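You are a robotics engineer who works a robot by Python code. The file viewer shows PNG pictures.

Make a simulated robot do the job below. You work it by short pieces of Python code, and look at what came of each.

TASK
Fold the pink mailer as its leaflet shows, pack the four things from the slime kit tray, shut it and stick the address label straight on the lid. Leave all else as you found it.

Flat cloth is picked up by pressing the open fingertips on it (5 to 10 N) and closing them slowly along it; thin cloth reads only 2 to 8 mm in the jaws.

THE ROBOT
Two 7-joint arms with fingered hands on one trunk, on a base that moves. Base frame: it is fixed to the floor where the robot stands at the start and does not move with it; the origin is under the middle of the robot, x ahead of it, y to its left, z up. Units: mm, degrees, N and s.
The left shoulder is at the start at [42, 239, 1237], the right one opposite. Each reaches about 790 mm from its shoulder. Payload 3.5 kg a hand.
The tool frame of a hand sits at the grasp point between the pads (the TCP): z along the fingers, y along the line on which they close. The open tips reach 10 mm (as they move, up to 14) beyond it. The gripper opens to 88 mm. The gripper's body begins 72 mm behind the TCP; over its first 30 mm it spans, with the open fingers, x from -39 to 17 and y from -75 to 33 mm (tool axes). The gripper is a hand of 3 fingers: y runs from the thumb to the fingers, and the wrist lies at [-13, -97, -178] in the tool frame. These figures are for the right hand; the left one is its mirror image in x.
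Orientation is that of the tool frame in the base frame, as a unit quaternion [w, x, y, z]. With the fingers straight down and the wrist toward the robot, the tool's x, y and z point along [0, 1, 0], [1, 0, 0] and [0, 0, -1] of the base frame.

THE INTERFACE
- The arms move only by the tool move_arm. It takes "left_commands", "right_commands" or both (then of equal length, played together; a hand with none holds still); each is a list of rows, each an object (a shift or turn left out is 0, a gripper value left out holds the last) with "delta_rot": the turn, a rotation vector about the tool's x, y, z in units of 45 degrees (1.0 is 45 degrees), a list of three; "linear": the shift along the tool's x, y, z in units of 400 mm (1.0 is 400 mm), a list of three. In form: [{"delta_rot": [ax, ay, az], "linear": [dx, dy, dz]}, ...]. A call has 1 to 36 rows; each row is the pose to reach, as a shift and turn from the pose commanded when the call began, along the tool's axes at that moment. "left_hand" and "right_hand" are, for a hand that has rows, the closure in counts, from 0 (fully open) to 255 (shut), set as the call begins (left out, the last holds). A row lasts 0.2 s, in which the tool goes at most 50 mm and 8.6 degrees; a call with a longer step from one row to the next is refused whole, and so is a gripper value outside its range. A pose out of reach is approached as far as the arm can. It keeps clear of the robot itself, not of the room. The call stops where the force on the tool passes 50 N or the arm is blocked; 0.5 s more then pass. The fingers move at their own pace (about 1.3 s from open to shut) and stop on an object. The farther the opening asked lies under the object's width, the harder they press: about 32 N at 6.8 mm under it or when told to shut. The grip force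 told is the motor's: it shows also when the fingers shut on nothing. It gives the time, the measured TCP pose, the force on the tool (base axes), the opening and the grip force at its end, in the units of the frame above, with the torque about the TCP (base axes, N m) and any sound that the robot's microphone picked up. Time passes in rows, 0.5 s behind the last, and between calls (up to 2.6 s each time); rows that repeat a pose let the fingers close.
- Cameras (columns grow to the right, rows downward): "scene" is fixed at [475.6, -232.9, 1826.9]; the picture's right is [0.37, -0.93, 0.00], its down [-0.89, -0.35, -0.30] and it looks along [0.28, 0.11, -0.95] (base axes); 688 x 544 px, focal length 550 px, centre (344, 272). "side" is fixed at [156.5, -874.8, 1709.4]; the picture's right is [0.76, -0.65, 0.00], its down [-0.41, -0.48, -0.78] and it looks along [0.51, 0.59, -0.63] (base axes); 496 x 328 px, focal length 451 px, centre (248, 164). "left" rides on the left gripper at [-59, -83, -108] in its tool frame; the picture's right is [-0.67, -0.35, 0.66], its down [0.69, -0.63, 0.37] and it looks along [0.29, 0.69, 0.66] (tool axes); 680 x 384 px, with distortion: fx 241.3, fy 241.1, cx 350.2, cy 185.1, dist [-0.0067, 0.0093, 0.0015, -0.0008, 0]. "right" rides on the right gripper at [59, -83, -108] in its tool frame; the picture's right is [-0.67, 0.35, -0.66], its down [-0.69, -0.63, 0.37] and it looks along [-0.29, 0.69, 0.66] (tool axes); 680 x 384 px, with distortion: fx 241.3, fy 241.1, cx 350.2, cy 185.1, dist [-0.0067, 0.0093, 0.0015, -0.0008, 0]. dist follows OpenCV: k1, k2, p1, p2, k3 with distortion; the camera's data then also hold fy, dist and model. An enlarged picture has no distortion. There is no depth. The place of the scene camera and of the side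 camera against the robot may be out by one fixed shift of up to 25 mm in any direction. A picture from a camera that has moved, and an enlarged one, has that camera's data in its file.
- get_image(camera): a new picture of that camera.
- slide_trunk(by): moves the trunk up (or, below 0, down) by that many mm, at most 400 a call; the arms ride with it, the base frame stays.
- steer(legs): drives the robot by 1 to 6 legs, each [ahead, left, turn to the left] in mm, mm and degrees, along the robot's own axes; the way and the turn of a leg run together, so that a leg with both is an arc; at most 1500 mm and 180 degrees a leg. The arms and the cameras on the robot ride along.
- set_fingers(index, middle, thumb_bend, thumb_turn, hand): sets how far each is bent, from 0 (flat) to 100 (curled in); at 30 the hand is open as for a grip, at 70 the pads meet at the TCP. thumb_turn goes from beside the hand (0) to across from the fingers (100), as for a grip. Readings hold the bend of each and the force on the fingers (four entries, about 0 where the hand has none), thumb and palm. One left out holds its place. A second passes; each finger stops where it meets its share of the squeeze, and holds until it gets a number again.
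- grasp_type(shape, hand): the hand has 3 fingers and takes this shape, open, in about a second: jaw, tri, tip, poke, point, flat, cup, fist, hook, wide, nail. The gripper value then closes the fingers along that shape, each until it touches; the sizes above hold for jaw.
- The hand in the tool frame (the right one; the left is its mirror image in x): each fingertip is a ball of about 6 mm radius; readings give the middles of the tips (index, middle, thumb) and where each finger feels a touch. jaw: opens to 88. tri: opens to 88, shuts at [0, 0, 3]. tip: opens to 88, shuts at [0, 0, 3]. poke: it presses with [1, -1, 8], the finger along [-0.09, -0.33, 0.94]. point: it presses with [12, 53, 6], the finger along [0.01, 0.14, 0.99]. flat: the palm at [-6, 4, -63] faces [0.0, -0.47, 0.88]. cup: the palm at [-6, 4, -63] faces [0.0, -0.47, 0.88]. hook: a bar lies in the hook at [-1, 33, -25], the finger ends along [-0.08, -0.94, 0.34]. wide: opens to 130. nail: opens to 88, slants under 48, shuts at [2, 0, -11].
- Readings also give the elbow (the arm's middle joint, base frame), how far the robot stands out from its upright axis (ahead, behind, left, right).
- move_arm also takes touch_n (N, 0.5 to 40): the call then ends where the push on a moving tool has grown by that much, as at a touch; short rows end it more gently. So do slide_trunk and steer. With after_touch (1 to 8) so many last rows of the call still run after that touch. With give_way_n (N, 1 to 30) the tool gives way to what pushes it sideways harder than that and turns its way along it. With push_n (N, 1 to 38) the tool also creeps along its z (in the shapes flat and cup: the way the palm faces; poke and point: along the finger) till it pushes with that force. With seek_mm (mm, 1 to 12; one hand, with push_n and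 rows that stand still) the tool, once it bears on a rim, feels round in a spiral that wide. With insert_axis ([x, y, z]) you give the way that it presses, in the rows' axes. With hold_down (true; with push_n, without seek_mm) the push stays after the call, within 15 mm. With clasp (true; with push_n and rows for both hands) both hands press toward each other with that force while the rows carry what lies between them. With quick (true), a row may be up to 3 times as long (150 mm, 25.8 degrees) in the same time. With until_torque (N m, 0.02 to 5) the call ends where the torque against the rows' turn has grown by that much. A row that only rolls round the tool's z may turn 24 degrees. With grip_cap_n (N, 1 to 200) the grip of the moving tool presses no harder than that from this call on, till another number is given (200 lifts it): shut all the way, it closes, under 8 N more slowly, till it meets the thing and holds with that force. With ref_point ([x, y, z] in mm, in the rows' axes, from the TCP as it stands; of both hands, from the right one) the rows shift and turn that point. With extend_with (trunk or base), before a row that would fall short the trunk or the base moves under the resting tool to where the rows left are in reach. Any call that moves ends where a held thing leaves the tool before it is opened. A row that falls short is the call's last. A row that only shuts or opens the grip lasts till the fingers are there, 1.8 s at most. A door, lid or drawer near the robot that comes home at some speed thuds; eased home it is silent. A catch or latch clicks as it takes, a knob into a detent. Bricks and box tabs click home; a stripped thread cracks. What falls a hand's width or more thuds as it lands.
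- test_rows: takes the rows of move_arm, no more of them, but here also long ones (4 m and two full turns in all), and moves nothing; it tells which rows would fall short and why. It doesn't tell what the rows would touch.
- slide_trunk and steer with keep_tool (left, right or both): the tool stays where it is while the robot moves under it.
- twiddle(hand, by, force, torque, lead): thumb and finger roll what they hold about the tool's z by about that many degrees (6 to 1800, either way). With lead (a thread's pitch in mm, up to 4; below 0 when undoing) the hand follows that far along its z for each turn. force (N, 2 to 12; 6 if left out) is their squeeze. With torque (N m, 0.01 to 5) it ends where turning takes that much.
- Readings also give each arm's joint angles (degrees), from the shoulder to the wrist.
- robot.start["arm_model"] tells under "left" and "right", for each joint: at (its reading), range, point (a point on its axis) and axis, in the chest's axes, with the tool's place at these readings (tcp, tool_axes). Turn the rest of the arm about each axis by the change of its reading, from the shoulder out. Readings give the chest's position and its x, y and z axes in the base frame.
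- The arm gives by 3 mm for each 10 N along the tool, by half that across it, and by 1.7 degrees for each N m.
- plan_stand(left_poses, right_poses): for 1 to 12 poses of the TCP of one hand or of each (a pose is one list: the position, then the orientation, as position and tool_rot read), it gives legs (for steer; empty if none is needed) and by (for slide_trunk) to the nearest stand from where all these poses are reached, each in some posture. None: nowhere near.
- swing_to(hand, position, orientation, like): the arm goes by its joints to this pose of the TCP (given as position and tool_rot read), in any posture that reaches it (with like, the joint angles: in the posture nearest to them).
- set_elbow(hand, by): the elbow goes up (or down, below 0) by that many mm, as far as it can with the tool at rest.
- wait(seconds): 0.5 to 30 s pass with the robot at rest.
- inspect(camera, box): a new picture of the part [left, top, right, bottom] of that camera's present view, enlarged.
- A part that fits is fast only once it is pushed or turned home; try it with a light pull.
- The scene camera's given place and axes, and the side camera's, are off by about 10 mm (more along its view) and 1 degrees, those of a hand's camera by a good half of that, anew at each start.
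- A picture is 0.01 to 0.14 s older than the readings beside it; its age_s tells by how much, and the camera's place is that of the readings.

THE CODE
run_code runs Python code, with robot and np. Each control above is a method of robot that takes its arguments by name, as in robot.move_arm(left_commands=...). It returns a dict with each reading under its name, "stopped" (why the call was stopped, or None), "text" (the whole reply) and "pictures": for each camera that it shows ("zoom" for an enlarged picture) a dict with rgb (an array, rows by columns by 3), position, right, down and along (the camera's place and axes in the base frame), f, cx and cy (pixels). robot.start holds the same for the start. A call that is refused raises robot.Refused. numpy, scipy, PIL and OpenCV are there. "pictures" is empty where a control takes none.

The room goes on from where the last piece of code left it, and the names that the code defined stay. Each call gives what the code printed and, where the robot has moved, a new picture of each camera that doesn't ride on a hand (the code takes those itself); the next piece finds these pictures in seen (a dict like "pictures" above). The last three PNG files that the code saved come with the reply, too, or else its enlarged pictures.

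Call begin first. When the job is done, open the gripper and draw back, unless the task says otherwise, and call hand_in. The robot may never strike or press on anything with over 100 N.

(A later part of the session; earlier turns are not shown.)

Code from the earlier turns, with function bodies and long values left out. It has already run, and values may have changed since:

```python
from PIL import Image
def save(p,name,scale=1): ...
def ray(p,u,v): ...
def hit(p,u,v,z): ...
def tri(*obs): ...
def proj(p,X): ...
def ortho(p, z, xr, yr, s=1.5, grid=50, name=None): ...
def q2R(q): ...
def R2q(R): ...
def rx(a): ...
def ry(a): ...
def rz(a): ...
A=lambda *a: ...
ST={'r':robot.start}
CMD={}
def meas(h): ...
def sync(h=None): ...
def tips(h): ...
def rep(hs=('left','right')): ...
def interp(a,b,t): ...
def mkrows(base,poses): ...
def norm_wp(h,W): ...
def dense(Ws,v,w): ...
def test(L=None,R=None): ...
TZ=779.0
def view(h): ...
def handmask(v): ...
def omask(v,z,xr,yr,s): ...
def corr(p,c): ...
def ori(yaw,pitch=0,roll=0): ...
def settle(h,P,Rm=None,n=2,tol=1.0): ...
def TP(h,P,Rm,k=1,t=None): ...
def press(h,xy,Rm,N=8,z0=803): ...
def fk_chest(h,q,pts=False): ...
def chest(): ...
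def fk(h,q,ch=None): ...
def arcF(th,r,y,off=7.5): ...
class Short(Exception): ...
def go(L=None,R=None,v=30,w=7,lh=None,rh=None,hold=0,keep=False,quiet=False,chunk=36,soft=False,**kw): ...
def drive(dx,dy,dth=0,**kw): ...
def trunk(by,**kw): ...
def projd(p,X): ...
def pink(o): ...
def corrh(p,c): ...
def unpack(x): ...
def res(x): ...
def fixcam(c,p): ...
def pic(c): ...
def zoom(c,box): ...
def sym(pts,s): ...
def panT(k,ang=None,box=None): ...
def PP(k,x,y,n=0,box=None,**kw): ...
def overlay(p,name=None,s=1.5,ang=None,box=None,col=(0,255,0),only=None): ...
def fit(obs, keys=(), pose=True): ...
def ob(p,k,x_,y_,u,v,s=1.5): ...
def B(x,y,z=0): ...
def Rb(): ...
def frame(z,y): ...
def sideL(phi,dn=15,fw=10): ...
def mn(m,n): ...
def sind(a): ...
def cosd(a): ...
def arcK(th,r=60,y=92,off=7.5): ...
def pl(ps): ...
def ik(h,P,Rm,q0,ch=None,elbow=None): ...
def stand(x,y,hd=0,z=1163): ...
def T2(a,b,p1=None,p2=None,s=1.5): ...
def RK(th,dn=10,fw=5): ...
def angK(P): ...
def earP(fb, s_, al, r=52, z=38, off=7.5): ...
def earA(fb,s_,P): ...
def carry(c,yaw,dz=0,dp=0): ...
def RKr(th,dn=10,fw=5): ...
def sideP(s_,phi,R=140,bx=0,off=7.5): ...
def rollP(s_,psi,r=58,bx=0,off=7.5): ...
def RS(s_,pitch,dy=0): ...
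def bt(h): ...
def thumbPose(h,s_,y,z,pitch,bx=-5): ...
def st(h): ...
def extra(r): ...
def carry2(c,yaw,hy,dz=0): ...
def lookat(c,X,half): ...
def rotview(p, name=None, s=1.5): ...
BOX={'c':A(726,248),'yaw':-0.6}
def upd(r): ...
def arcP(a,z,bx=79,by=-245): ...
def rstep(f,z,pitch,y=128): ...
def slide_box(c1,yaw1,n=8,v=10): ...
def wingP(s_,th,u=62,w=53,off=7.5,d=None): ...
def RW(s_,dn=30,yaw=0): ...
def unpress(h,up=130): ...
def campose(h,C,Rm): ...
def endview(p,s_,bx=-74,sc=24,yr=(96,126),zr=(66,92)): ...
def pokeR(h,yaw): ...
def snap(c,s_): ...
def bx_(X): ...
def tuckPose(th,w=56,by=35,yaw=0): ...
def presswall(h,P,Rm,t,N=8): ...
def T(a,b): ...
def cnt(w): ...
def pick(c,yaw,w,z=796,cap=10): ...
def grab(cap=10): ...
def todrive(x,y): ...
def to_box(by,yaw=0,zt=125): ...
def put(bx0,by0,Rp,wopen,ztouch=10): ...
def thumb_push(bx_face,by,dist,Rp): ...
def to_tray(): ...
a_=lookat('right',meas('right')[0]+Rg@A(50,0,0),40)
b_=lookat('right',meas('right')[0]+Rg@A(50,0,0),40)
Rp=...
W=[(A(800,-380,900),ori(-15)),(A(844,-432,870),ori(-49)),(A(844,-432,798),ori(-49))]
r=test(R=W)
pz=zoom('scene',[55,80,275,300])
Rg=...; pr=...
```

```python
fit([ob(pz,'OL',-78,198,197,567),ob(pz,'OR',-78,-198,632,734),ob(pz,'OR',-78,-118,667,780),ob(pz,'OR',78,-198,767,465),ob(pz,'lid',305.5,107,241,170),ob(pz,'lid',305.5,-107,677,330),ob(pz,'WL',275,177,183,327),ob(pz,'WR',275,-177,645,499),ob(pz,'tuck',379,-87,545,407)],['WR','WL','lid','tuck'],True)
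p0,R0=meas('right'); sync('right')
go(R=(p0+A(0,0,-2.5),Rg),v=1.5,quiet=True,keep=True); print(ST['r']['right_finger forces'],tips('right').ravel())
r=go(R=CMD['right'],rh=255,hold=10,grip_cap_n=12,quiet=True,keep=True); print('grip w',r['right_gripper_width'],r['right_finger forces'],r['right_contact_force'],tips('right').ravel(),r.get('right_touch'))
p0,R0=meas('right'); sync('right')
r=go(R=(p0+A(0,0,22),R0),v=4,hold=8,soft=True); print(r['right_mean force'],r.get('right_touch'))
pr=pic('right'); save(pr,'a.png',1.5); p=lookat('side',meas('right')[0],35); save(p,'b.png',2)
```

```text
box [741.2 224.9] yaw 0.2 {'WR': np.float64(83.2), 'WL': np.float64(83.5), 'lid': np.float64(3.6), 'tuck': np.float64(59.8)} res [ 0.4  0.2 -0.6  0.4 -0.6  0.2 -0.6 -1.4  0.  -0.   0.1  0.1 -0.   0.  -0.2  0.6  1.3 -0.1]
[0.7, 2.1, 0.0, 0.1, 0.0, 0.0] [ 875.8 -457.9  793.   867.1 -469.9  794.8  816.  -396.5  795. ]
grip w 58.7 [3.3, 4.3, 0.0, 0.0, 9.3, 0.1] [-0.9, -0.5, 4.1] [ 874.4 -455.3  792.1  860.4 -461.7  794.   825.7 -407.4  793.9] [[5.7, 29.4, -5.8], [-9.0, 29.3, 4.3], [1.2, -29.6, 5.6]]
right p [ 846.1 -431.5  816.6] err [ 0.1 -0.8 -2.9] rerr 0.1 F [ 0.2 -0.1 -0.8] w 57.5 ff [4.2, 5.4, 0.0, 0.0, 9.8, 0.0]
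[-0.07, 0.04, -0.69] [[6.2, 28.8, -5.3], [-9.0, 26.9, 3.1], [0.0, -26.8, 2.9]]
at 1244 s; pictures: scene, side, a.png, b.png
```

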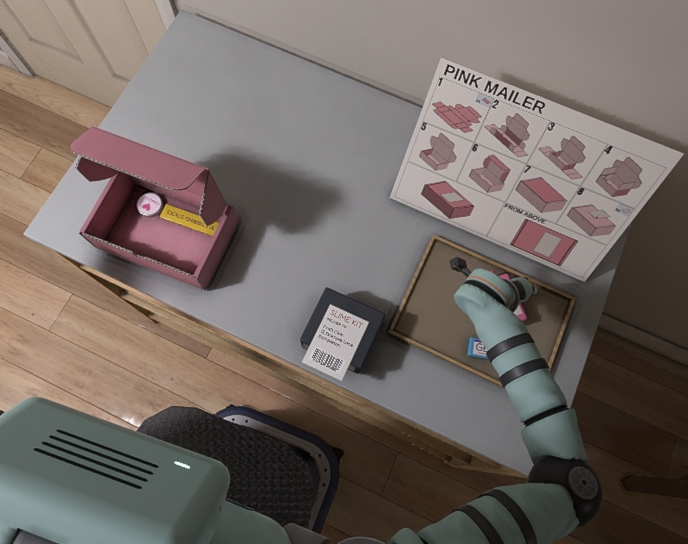

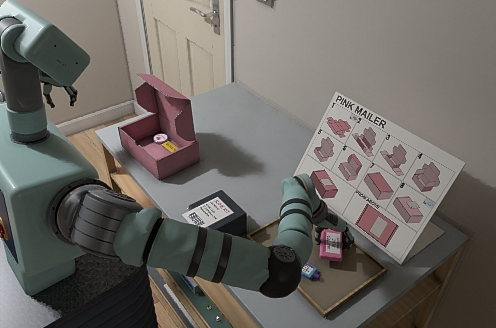

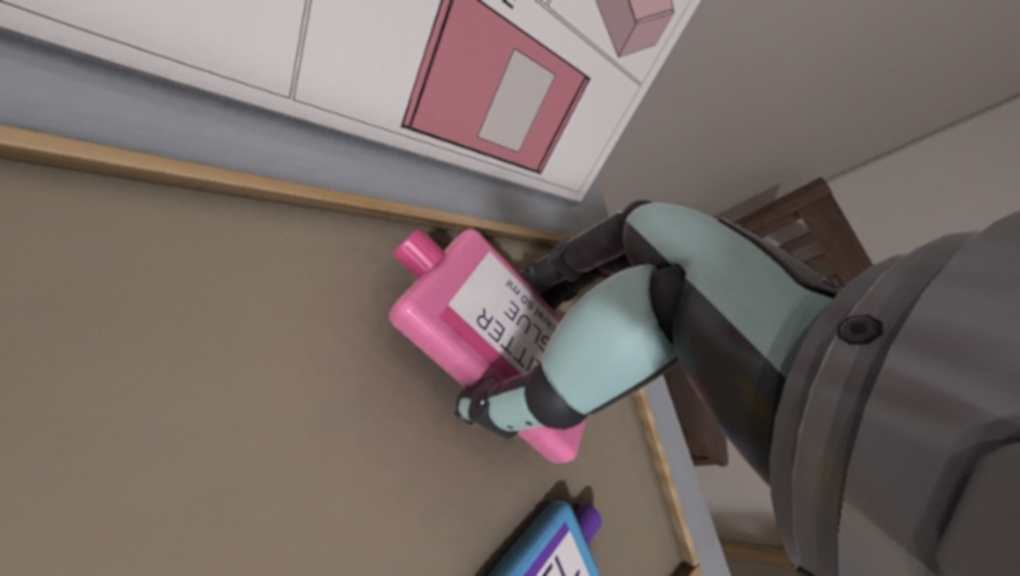

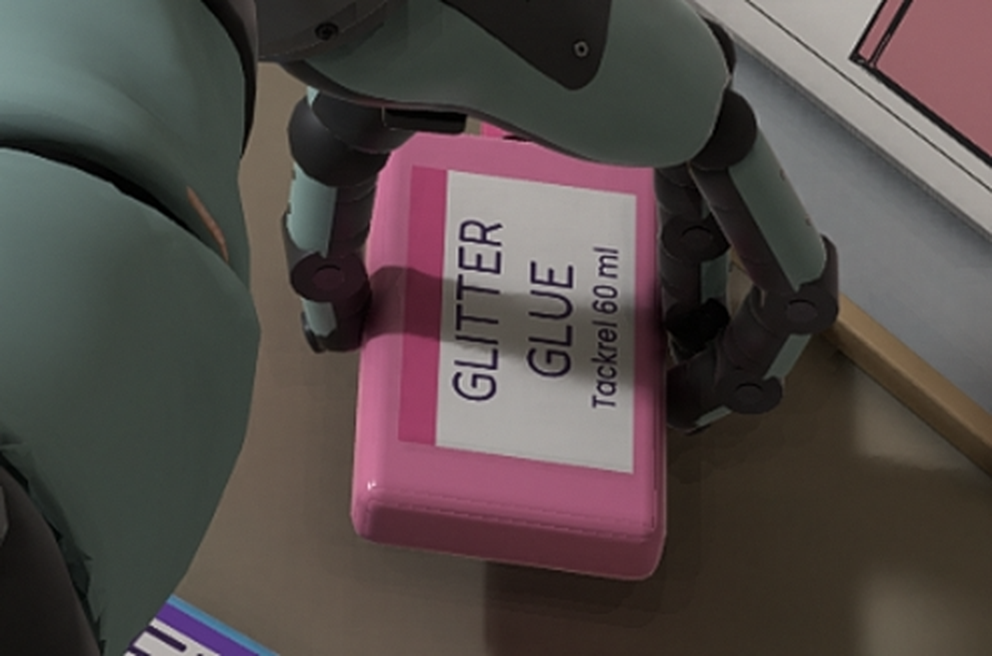

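```python
p0,R0=meas('right')
go(R=(p0+A(0,0,85),Rg),v=14,quiet=True)
Rp=to_box(-46)
def put(bx0,by0,Rp,wopen,ztouch=10):
    go(R=[(B(min(bx0,0)*0.8,by0,65),Rp),(B(bx0,by0,34),Rp)],v=10,quiet=True,touch_n=4); r=ST['r']; print('hover',bx_(meas('right')[0]),r['stopped'],r['right_contact_force'])
    if r['stopped']: raise Short('touched early')
    r=go(R=(B(bx0,by0,ztouch),Rp),v=2.5,touch_n=2.5,quiet=True,keep=True); print('down',bx_(meas('right')[0]),r['stopped'],r['right_contact_force'],r['right_finger forces'])
    p0,R0=meas('right'); sync('right')
    r=go(R=(p0+A(0,0,1),Rp),rh=cnt(wopen),hold=5,quiet=True,keep=True); print('open',r['right_gripper_width'],r['right_finger forces'])
    go(R=(p0+A(3,0,32),Rp),v=8,quiet=True)
put(-16,-46,Rp,65)
go(R=(B(-15,-20,115),ori(BOX['yaw']+8)),v=15,quiet=True)
pr=pic('right'); ortho(pr,TZ+18,(650,820),(110,330),s=4,grid=20,name='b.png'); save(pr,'c.png',1.5)
```

```text
[219.2, 251.7, -0.1] None [550.0, 264.0, 613.0, 570.0]
every row is in reach
right fingertips at the last pose, as now bent (base frame): [[765.0, 183.0, 887.0], [762.0, 168.0, 889.0], [698.0, 177.0, 890.0]]
w 58.2 [-13.4 -45.6 113.4]
hover [-15.3 -48.2  33.5] None [-0.1, -0.3, -0.7]
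down [-15.1 -47.2  15. ] stopped in row 10 (right hand): the force on the tool changed by as much as was asked; the commanded pose now lies on the row's line, as far along as the tool got [-0.3, 0.1, -0.2] [5.0, 5.8, 0.0, 0.0, 9.4, 0.0]
open 65.5 [0.1, 0.0, 0.0, 0.1, 0.0, 0.0]
at 1264 s; pictures: scene, side, b.png, c.png
```

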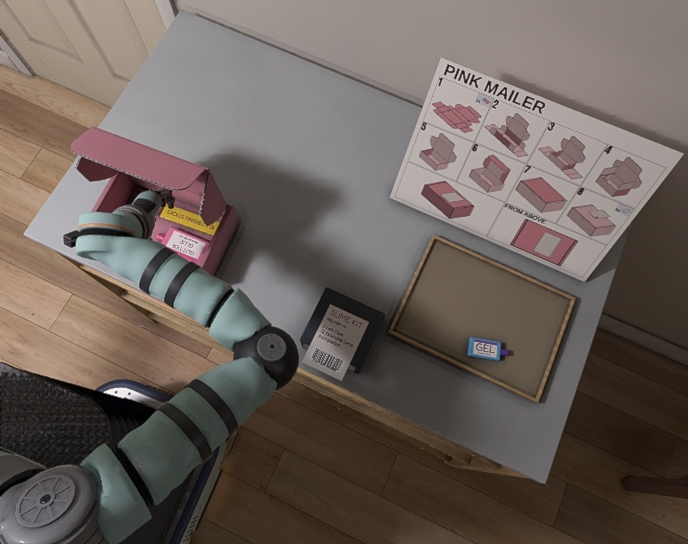

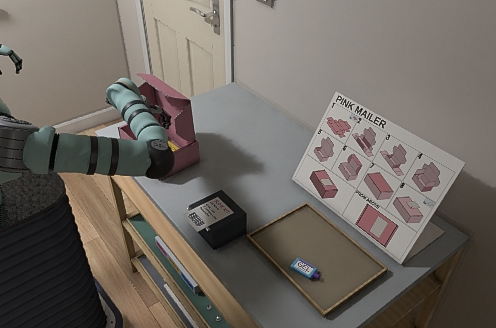

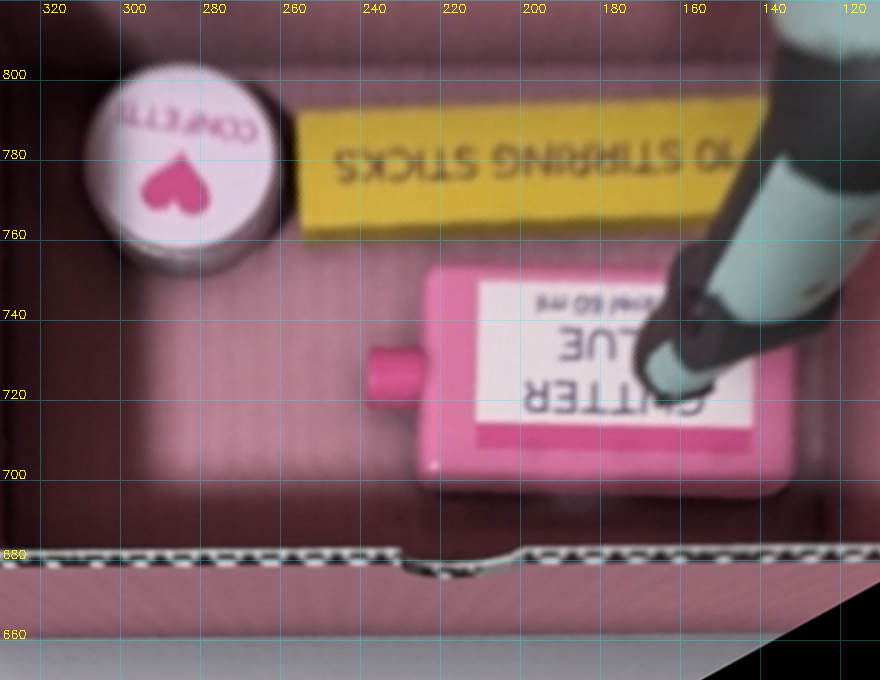

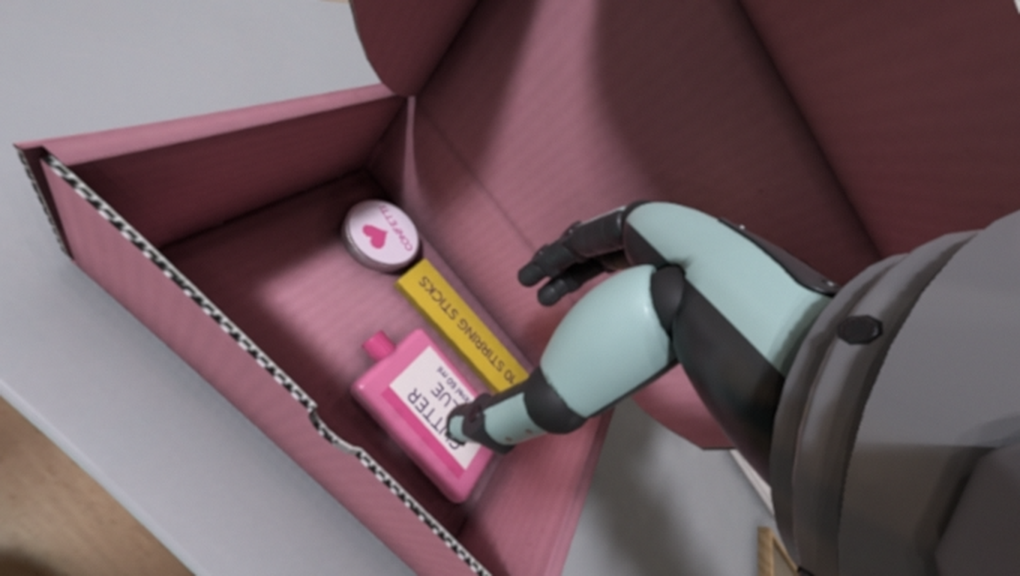

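```python
to_tray()
go(R=(A(765,-410,900),ori(12)),v=22,quiet=True,rh=cnt(57))
P,Rg=pick((749.5,-429.5),12,57,z=798)
p0,R0=meas('right'); sync('right')
if max(ST['r']['right_finger forces'])<0.7: go(R=(p0+A(0,0,-1.5),Rg),v=1.5,quiet=True,keep=True)
print(ST['r']['right_finger forces'],tips('right').ravel())
r=go(R=CMD['right'],rh=255,hold=10,grip_cap_n=10,quiet=True,keep=True); print('grip w',r['right_gripper_width'],r['right_finger forces'],r['right_contact_force'],tips('right').ravel(),r.get('right_touch'))
p0,R0=meas('right'); sync('right')
r=go(R=(p0+A(0,0,22),R0),v=4,hold=8,soft=True); print(r['right_mean force'],r.get('right_touch'))
pr=pic('right'); save(pr,'a.png',1.5); p=lookat('side',meas('right')[0],35); save(p,'b.png',2)
```

```text
[268.5, -75.8, -0.7] None [546.0, 260.0, 610.0, 576.0]
above [ 781.7 -416.1  817.9  785.5 -429.1  818.2  715.2 -435.4  817.9] 58.5
down [ 748.8 -429.5  797.8] None [0.0, 0.7, 0.0, 0.0, 0.0, 0.0]
[0.0, 0.7, 0.0, 0.0, 0.0, 0.0] [ 780.9 -417.7  793.7  784.8 -431.5  793.7  714.5 -436.9  794.5]
grip w 31.0 [7.4, 3.1, 0.1, 0.0, 10.2, 0.1] [-0.3, -0.3, -0.5] [ 766.8 -420.9  794.3  770.2 -434.9  794.2  724.5 -436.3  795.6] [[5.0, 15.0, 3.4], [-10.3, 14.9, 3.0], [0.5, -20.6, 2.3]]
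right p [ 749.1 -428.9  817.8] err [ 0.3  0.7 -1.7] rerr 0.0 F [ 0.4  0.8 -0.5] w 31.0 ff [7.3, 3.0, 0.1, 0.0, 10.3, 0.1]
[-0.09, 0.09, -0.23] [[4.8, 15.5, 3.4], [-10.5, 14.6, 3.3], [-0.5, -21.3, 2.1]]
at 1285 s; pictures: scene, side, a.png, b.png
```

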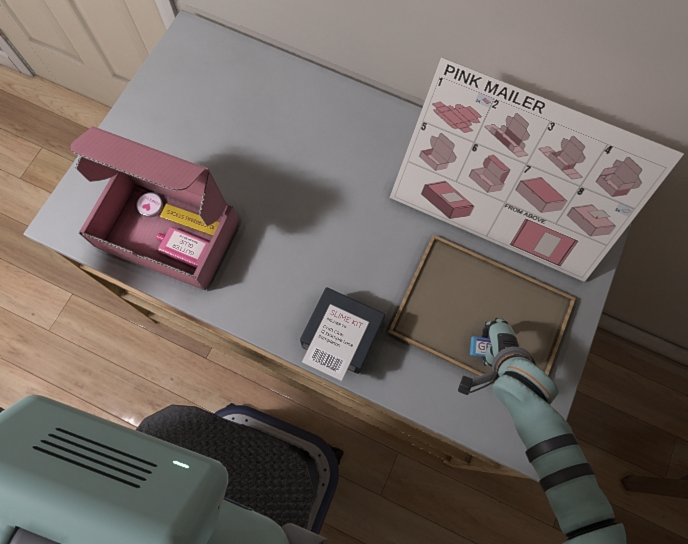

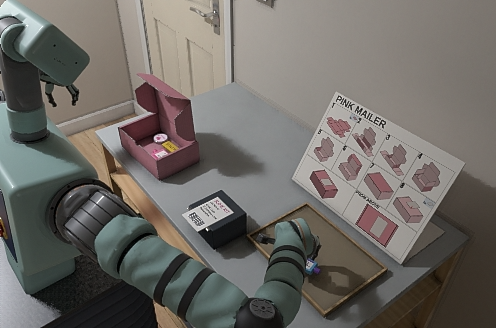

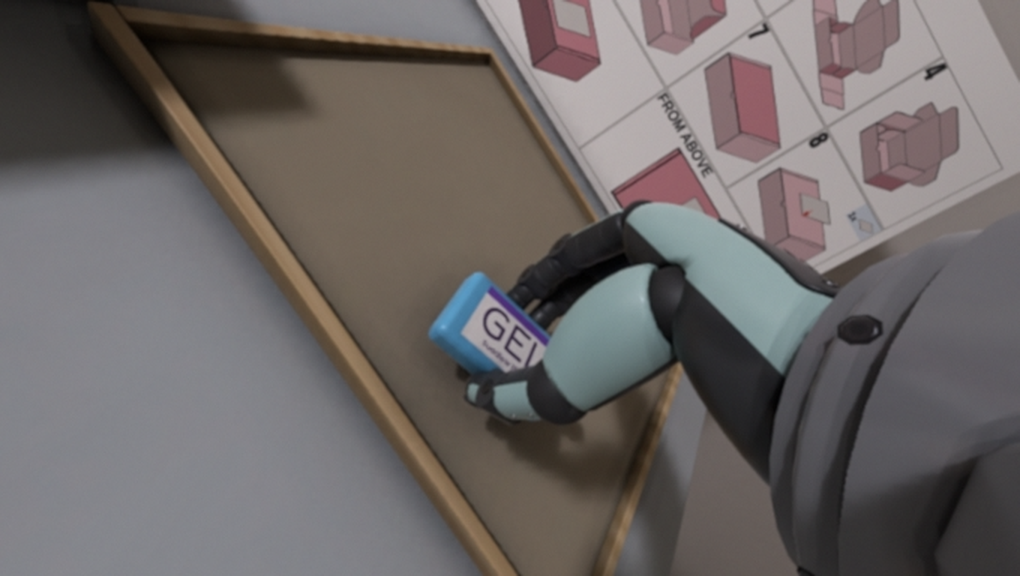

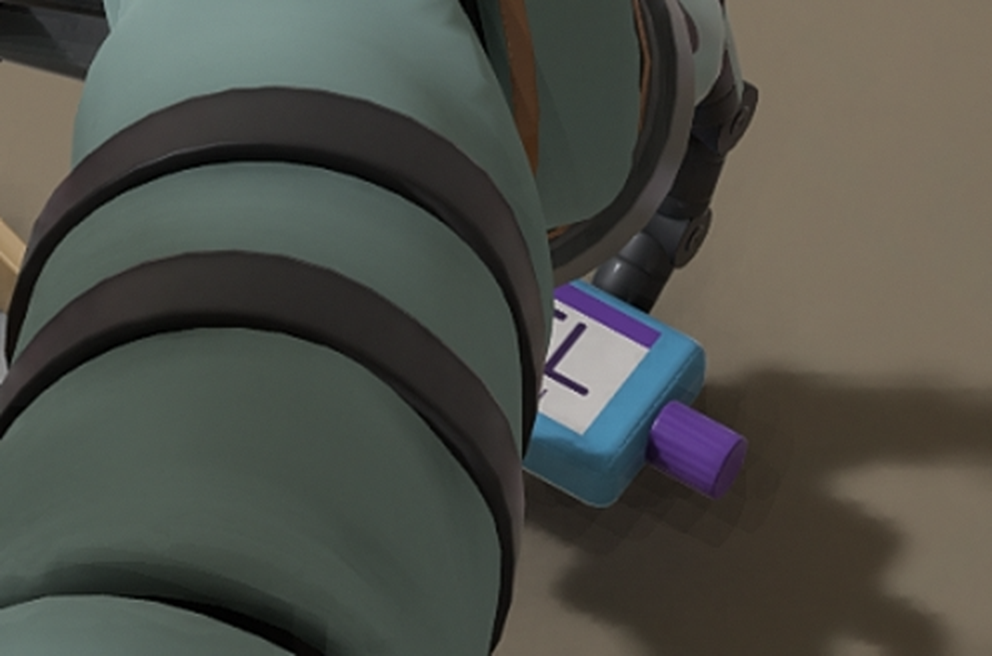

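```python
p0,R0=meas('right')
go(R=(p0+A(0,0,85),Rg),v=14,quiet=True)
Rp=to_box(65)
put(-21,65,Rp,43)
go(R=(B(-20,30,115),ori(BOX['yaw']+8)),v=15,quiet=True)
pr=pic('right'); ortho(pr,TZ+18,(650,820),(130,350),s=4,grid=20,name='b.png'); save(pr,'c.png',1.5)
go(R=[(B(-60,0,135),ori(10)),(A(668,100,920),ori(15)),(A(690,0,940),ori(25))],v=22,quiet=True)
pz=zoom('scene',[55,80,275,300]); overlay(pz,'a.png',only=['base','F','K','lid','tuck','WL','WR','OL','OR'])
```

```text
[220.2, 259.3, -1.0] None [543.0, 263.0, 613.0, 568.0]
every row is in reach
right fingertips at the last pose, as now bent (base frame): [[749.0, 294.0, 890.0], [749.0, 280.0, 890.0], [705.0, 290.0, 890.0]]
w 30.4 [ -8.8  62.1 113.9]
hover [-19.6  64.1  34.5] None [-0.2, 0.2, -0.3]
down [-18.9  65.1  15.3] stopped in row 10 (right hand): the force on the tool changed by as much as was asked; the commanded pose now lies on the row's line, as far along as the tool got [-0.8, -0.3, -0.5] [6.8, 3.2, 0.1, 0.0, 9.9, 0.0]
open 42.8 [0.1, 0.1, 0.0, 0.0, 0.0, 0.0]
at 1309 s; pictures: scene, side, b.png, c.png, a.png
```

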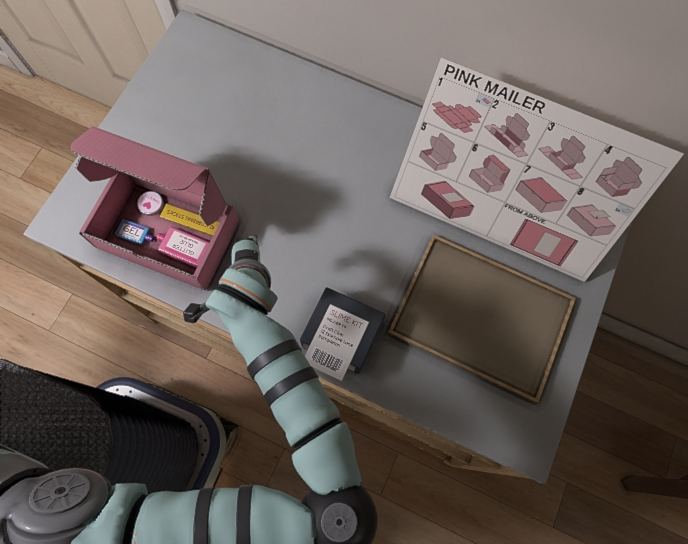

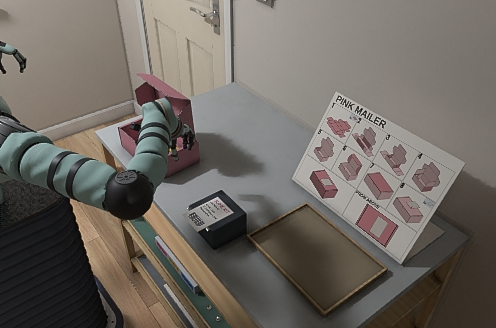

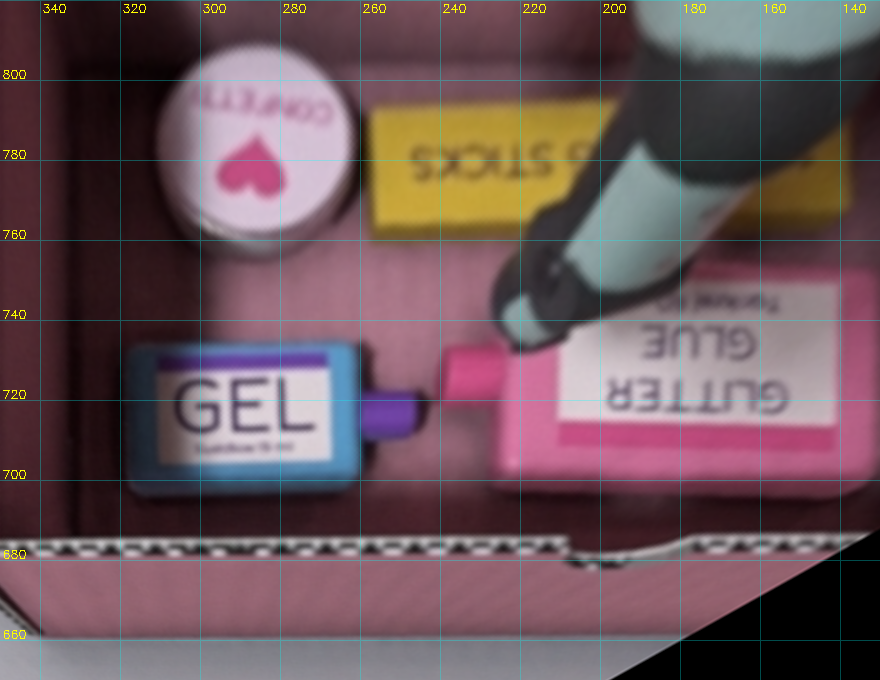

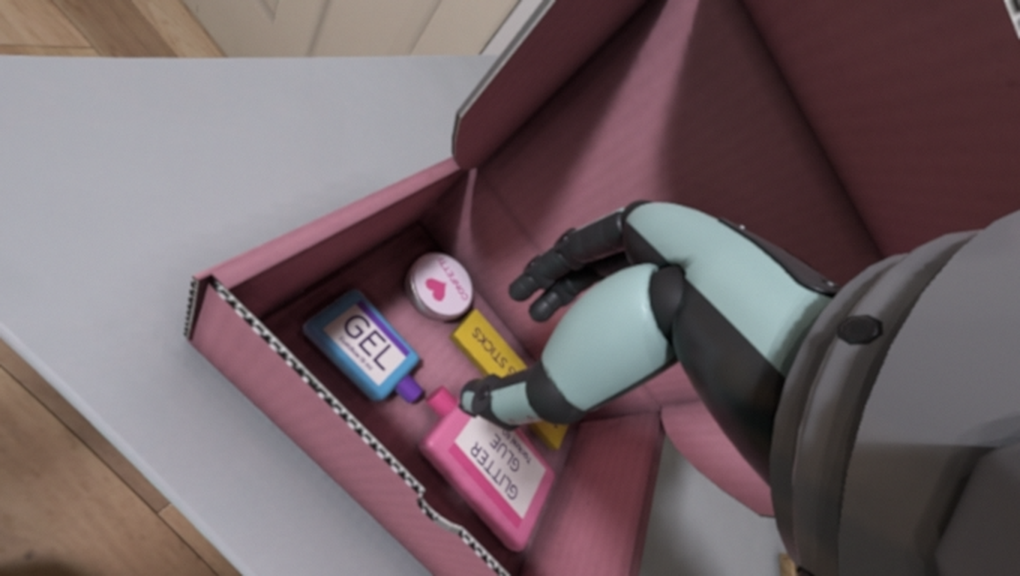

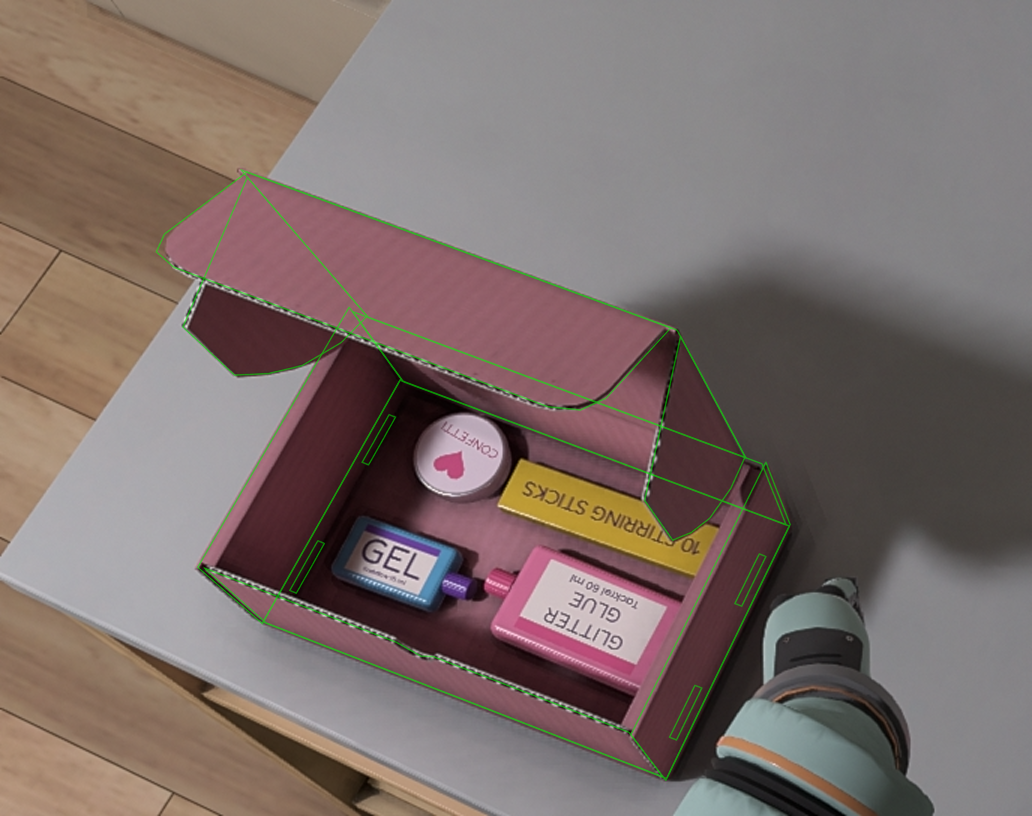

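```python
todrive(230,320)
r=upd(robot.grasp_type(shape='poke',hand='left')); tPL=A(*r['left_fingertips'][0])
upd(robot.grasp_type(shape='jaw',hand='right'))
r=go(R=meas('right'),rh=cnt(46),hold=5,grip_cap_n=25,quiet=True); print(r['right_fingertips'])
tp=np.array(r['right_fingertips']); tTh=tp[2]; tFi=tp[:2].mean(0); Dj=np.hypot(*(tFi-tTh)[1:]); a0=np.degrees(np.arctan2(-(tFi-tTh)[2],(tFi-tTh)[1])); print(Dj,a0)
HH=A(77,79.5)
def Cpose(al,th,by=72,w=40,pmin=-10,lift=0):
    uh=A(-cosd(al),sind(al));vh=A(sind(al),cosd(al));C=HH+150*uh
    T=A(w*cosd(th)+(7.3+lift)*sind(th),-w*sind(th)+(7.3+lift)*cosd(th))
    dv=8.5+lift-T[1]; y=A(-np.sqrt(max(Dj**2-dv**2,1)),dv); yw=y[0]*uh+y[1]*vh
    pit=max(np.degrees(np.arctan2(yw[1],yw[0]))-a0,pmin)
    Tw=C+T[0]*uh+T[1]*vh
    return TP('right',B(Tw[0],by,Tw[1]),ori(BOX['yaw'],pit),t=tTh)
PATH=[(86,60),(78,63),(70,67),(63,70),(57,73),(50,78),(45,83),(41,90),(38,97),(35,103),(33,106)]
Rbk=RW(1,45)
WL=[(A(640,640,960),ori(-40,10)),TP('left',B(60,260,150),RW(1,55,25),t=tPL),TP('left',B(104,170,90),Rbk,t=tPL),TP('left',B(102,105,55),Rbk,t=tPL),TP('left',B(87,105,55),Rbk,t=tPL)]
P0,R0=Cpose(86,60)
WR=[(B(-70,-60,260),ori(15)),(B(-50,50,300),ori(5)),(P0+A(0,0,35),R0),(P0,R0)]
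test(L=WL); test(R=WR+[Cpose(*x) for x in PATH[1:]]+[Cpose(28,107),Cpose(20,103)])
print([bx_(Cpose(*x)[0]) for x in PATH[::3]],meas('right')[0])
```

```text
[236.8, 318.5, -1.2] None [525.0, 264.0, 613.0, 579.0]
[[4.5, 28.9, 4.3], [-9.1, 28.8, 2.1], [0.2, -29.2, 2.9]]
58.05077518862259 -0.29609958366880074
every row is in reach
left fingertips at the last pose, as now bent (base frame): [[822.0, 329.0, 835.0], [818.0, 365.0, 858.0], [818.0, 353.0, 864.0]]
every row is in reach
right fingertips at the last pose, as now bent (base frame): [[711.0, 303.0, 906.0], [711.0, 289.0, 907.0], [665.0, 297.0, 871.0]]
[array([ 63. ,  71.8, 251. ]), array([ -2.4,  71.8, 213.3]), array([-36.8,  71.8, 174.6]), array([-41.9,  71.8, 145.3])] [699.8  60.7 941.1]
at 1315 s; pictures: scene, side
```

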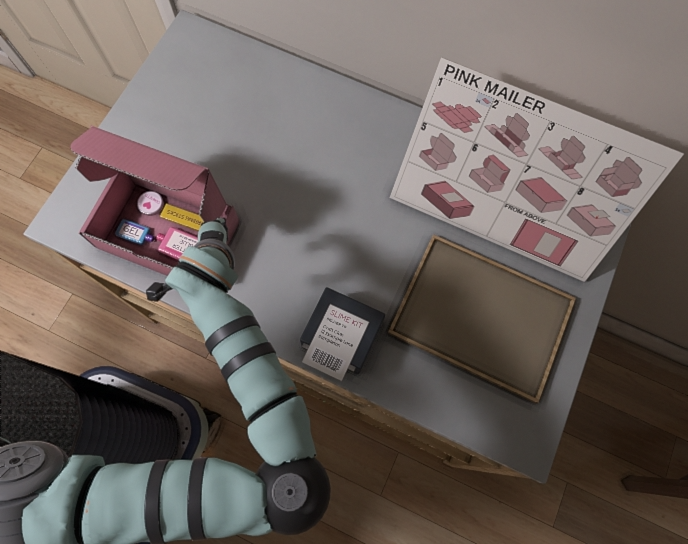

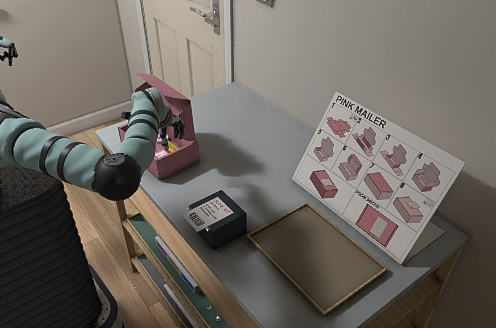

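```python
go(R=(A(668,60,965),ori(20)),v=20,quiet=True)
go(L=WL[:3],v=25,quiet=True); go(L=WL[3:4],v=10,quiet=True); settle('left',*WL[3])
r=go(L=WL[4:],v=3,quiet=True,hold=1); st('left')
go(R=WR[:3],v=22,quiet=True); go(R=Cpose(86,60,lift=5),v=6,quiet=True,hold=1); st('right')
p=pic('left'); overlay(p,'a.png',only=['base','K','lid','tuck','WL','OL']); p=pic('right'); overlay(p,'b.png',only=['base','F','K','lid','tuck','WL','OL'])
p=lookat('side',B(30,0,150),75); save(p,'c.png',2)
```

```text
bend [70.0, 93.0, 100.0, 100.0] ff [0.5, 0.1, 0.1, 0.0, 0.3, 0.0] F [0.4, 0.0, -0.3]
   [ 81.7 104.1  59.6  78.  140.9  80.9  78.4 128.6  86.6]
  bend [49.0, 49.0, 49.0, 100.0] ff [0.0, 0.0, 0.0, 0.1, 0.1, 0.0] F [-0.4, 0.7, -0.3]
   [ 91.6  75.6 245.5  91.9  62.  247.6  34.6  71.3 257. ]
at 1333 s; pictures: scene, side, a.png, b.png, c.png
```

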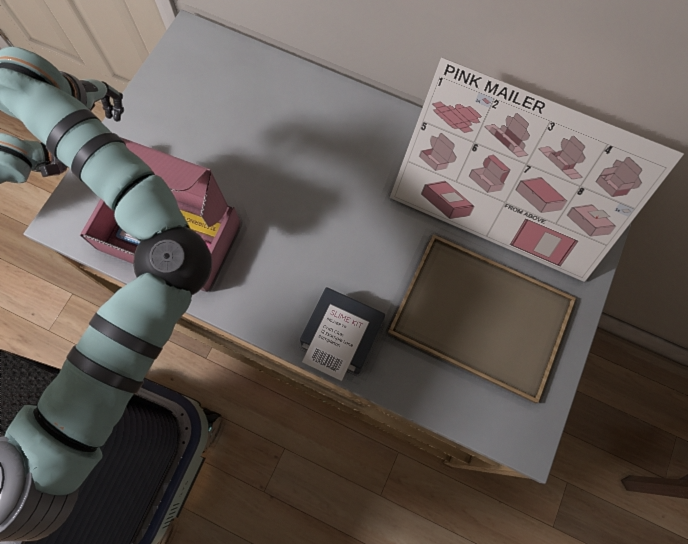

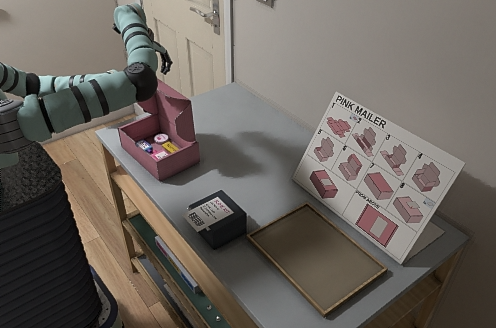

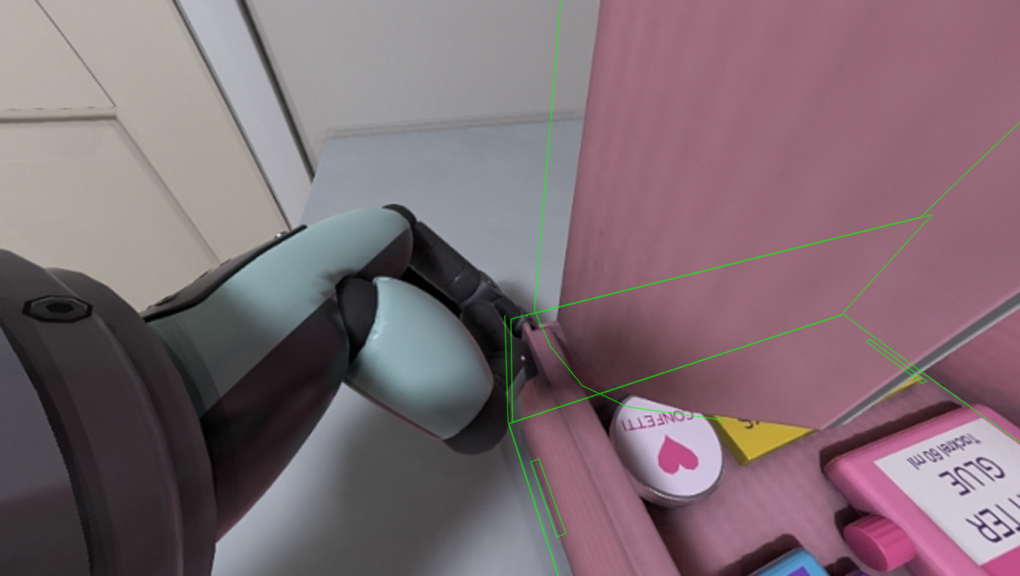

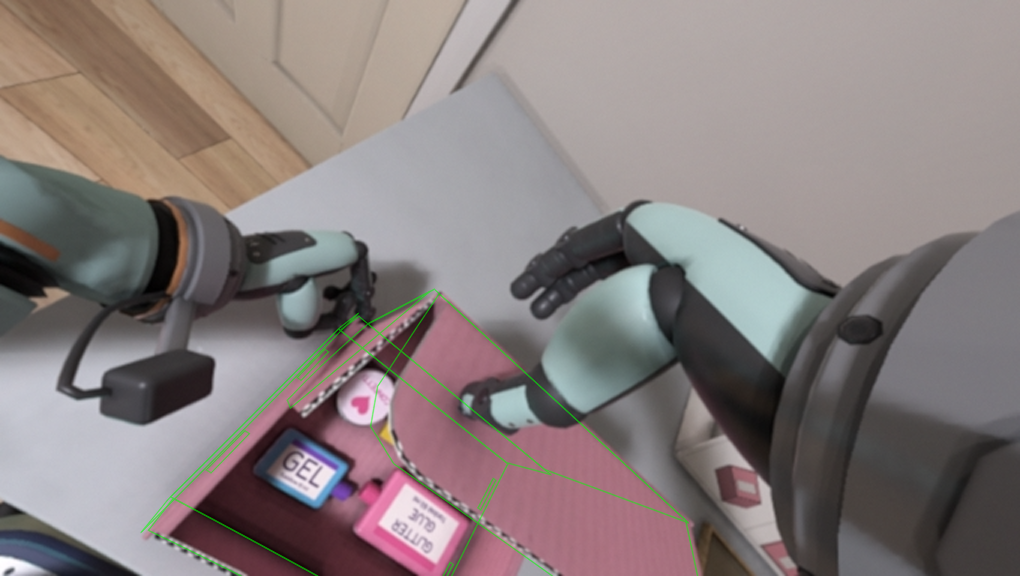

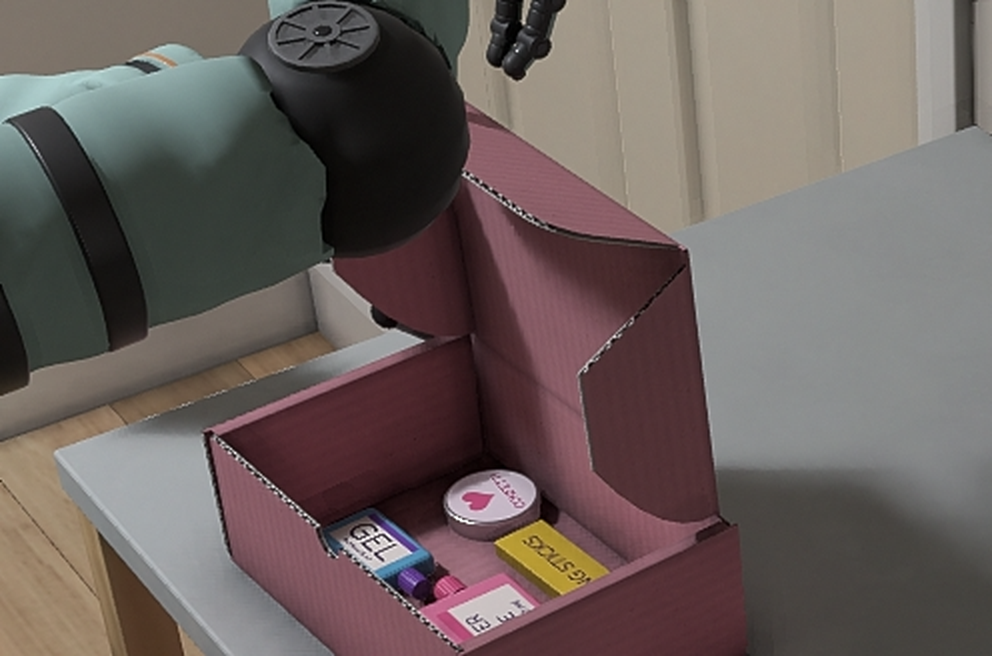

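```python
pd=p; pr=pic('right'); pl_=pic('left')
fit([ob(pr,'OL',-78,198,146,537),ob(pr,'lid',305.5,107,437,298),ob(pr,'lid',305.5,-107,693,524),ob(pd,'OL',-78,198,206,433,2),ob(pd,'OR',78,-198,737,527,2),ob(pd,'lid',305.5,-107,688,249,2),ob(pl_,'OL',78,198,525,322)],['lid'],True)
for seg in (PATH[:3],PATH[3:5]):
    r=go(R=[Cpose(*x) for x in seg],v=6,w=3,keep=True,quiet=True,hold=1); st('right'); print('   L',r['left_finger forces'],r['left_contact_force'])
pd=lookat('side',B(10,0,130),75); save(pd,'c.png',2)
pr=pic('right'); save(pr,'b.png',1.5); pl_=pic('left'); save(pl_,'a.png',1.5)
```

```text
box [739.6 220.6] yaw 0.2 {'lid': np.float64(2.8)} res [-0.2  2.4  2.2 -1.3 -0.6  1.5  0.5 -1.5  0.5 -2.6  0.3  1.1 -2.7 -2.1]
  bend [49.0, 49.0, 49.0, 100.0] ff [0.0, 0.1, 0.0, 0.1, 1.5, 0.1] F [1.2, 0.1, 1.6]
   [ 42.6  75.8 218.8  42.9  62.2 220.9 -15.6  71.1 231.1]
   L [0.0, 0.0, 0.0, 0.0, 0.0, 0.0] [-0.2, 0.1, 0.0]
  bend [49.0, 49.0, 46.0, 100.0] ff [1.1, 1.1, 0.0, 0.0, 2.1, 0.0] F [0.2, 0.6, 4.2]
   [ 11.4  76.9 194.7  11.7  63.3 196.8 -48.6  71.6 202.9]
   L [0.0, 0.0, 0.0, 0.1, 0.3, 0.0] [-0.7, 0.9, 0.0]
at 1338 s; pictures: scene, side, c.png, b.png, a.png
```

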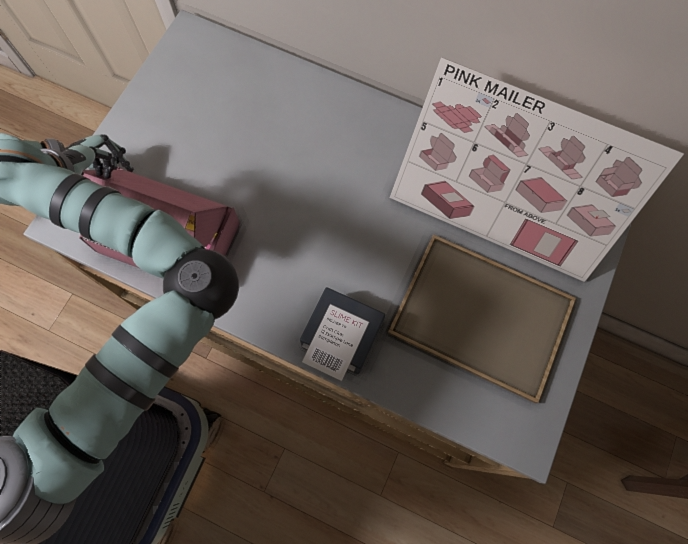

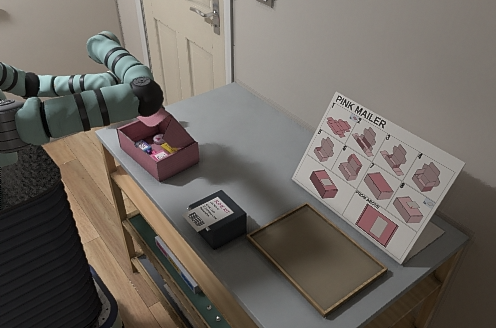

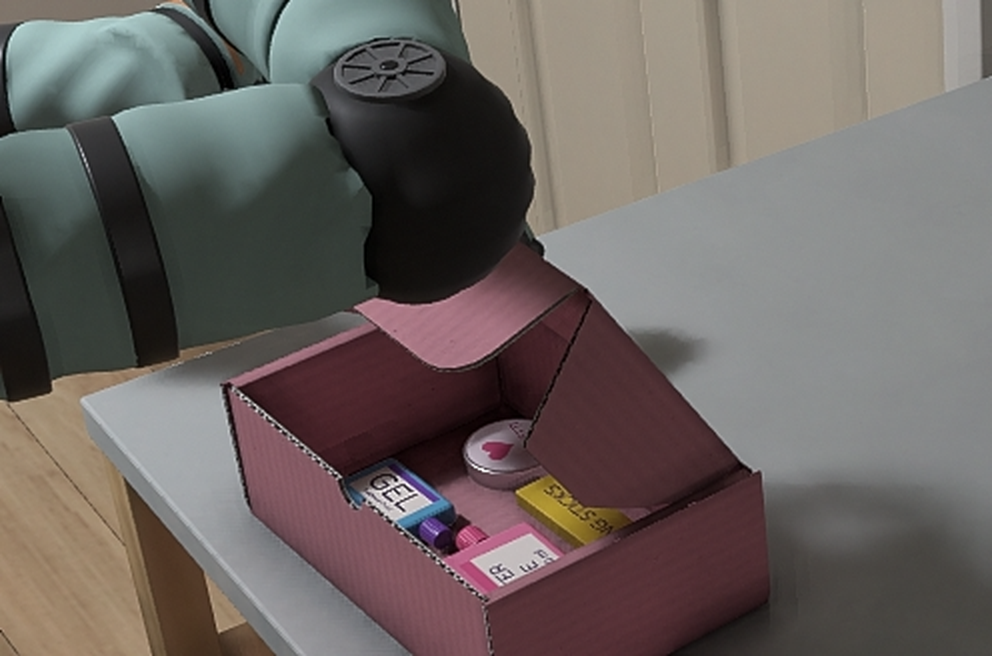

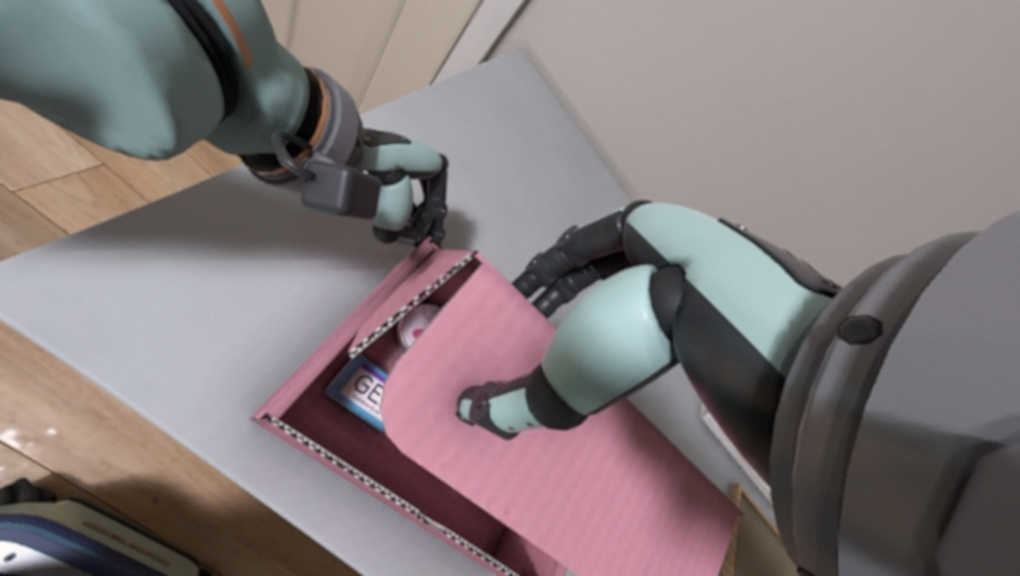

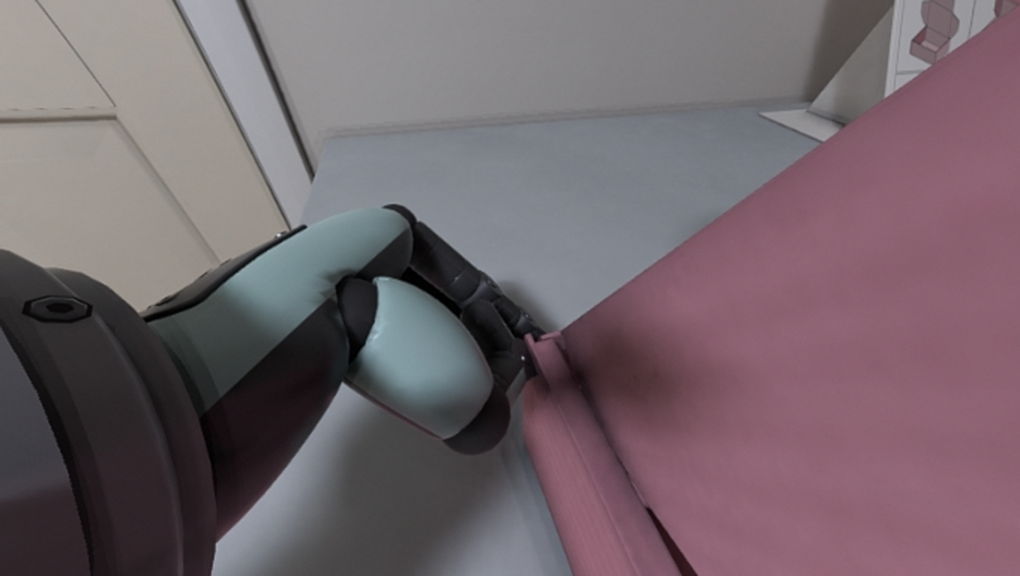

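```python
for seg in (PATH[5:7],PATH[7:9],PATH[9:]):
    r=go(R=[Cpose(*x) for x in seg],v=4,w=3,keep=True,quiet=True,hold=1,touch_n=9); st('right'); print('   L',r['left_finger forces'],r['left_contact_force'],r['stopped'])
    if r['stopped']: break
pd=lookat('side',B(-30,-20,100),60); save(pd,'c.png',2)
pr=pic('right'); save(pr,'b.png',1.5); pl_=pic('left'); save(pl_,'a.png',1.5)
```

```text
bend [51.0, 51.0, 51.0, 100.0] ff [0.0, 0.0, 0.0, 0.0, 2.4, 0.0] F [-1.7, -0.2, 1.9]
   [-13.7  76.2 178.7 -12.8  61.1 179.3 -68.7  70.9 171.5]
   L [0.1, 0.0, 0.0, 0.1, 0.4, 0.0] [-0.4, 0.7, 0.1] None
  bend [49.0, 49.0, 50.0, 100.0] ff [0.0, 0.0, 0.1, 0.0, 3.3, 0.1] F [-2.4, -0.5, 1.7]
   [-15.2  77.2 161.9 -14.9  62.8 162.5 -70.9  72.2 143.4]
   L [0.9, 0.0, 0.1, 0.0, 0.0, 0.0] [0.6, -0.7, 0.8] None
  bend [49.0, 49.0, 47.0, 100.0] ff [0.0, 0.1, 0.0, 0.0, 4.5, 0.0] F [-2.8, 0.2, 3.1]
   [-17.3  75.4 149.8 -17.1  61.  150.4 -71.3  70.7 125.5]
   L [3.7, 0.0, 0.0, 0.0, 0.1, 0.1] [4.0, 0.5, 0.1] None
at 1343 s; pictures: scene, side, c.png, b.png, a.png
```

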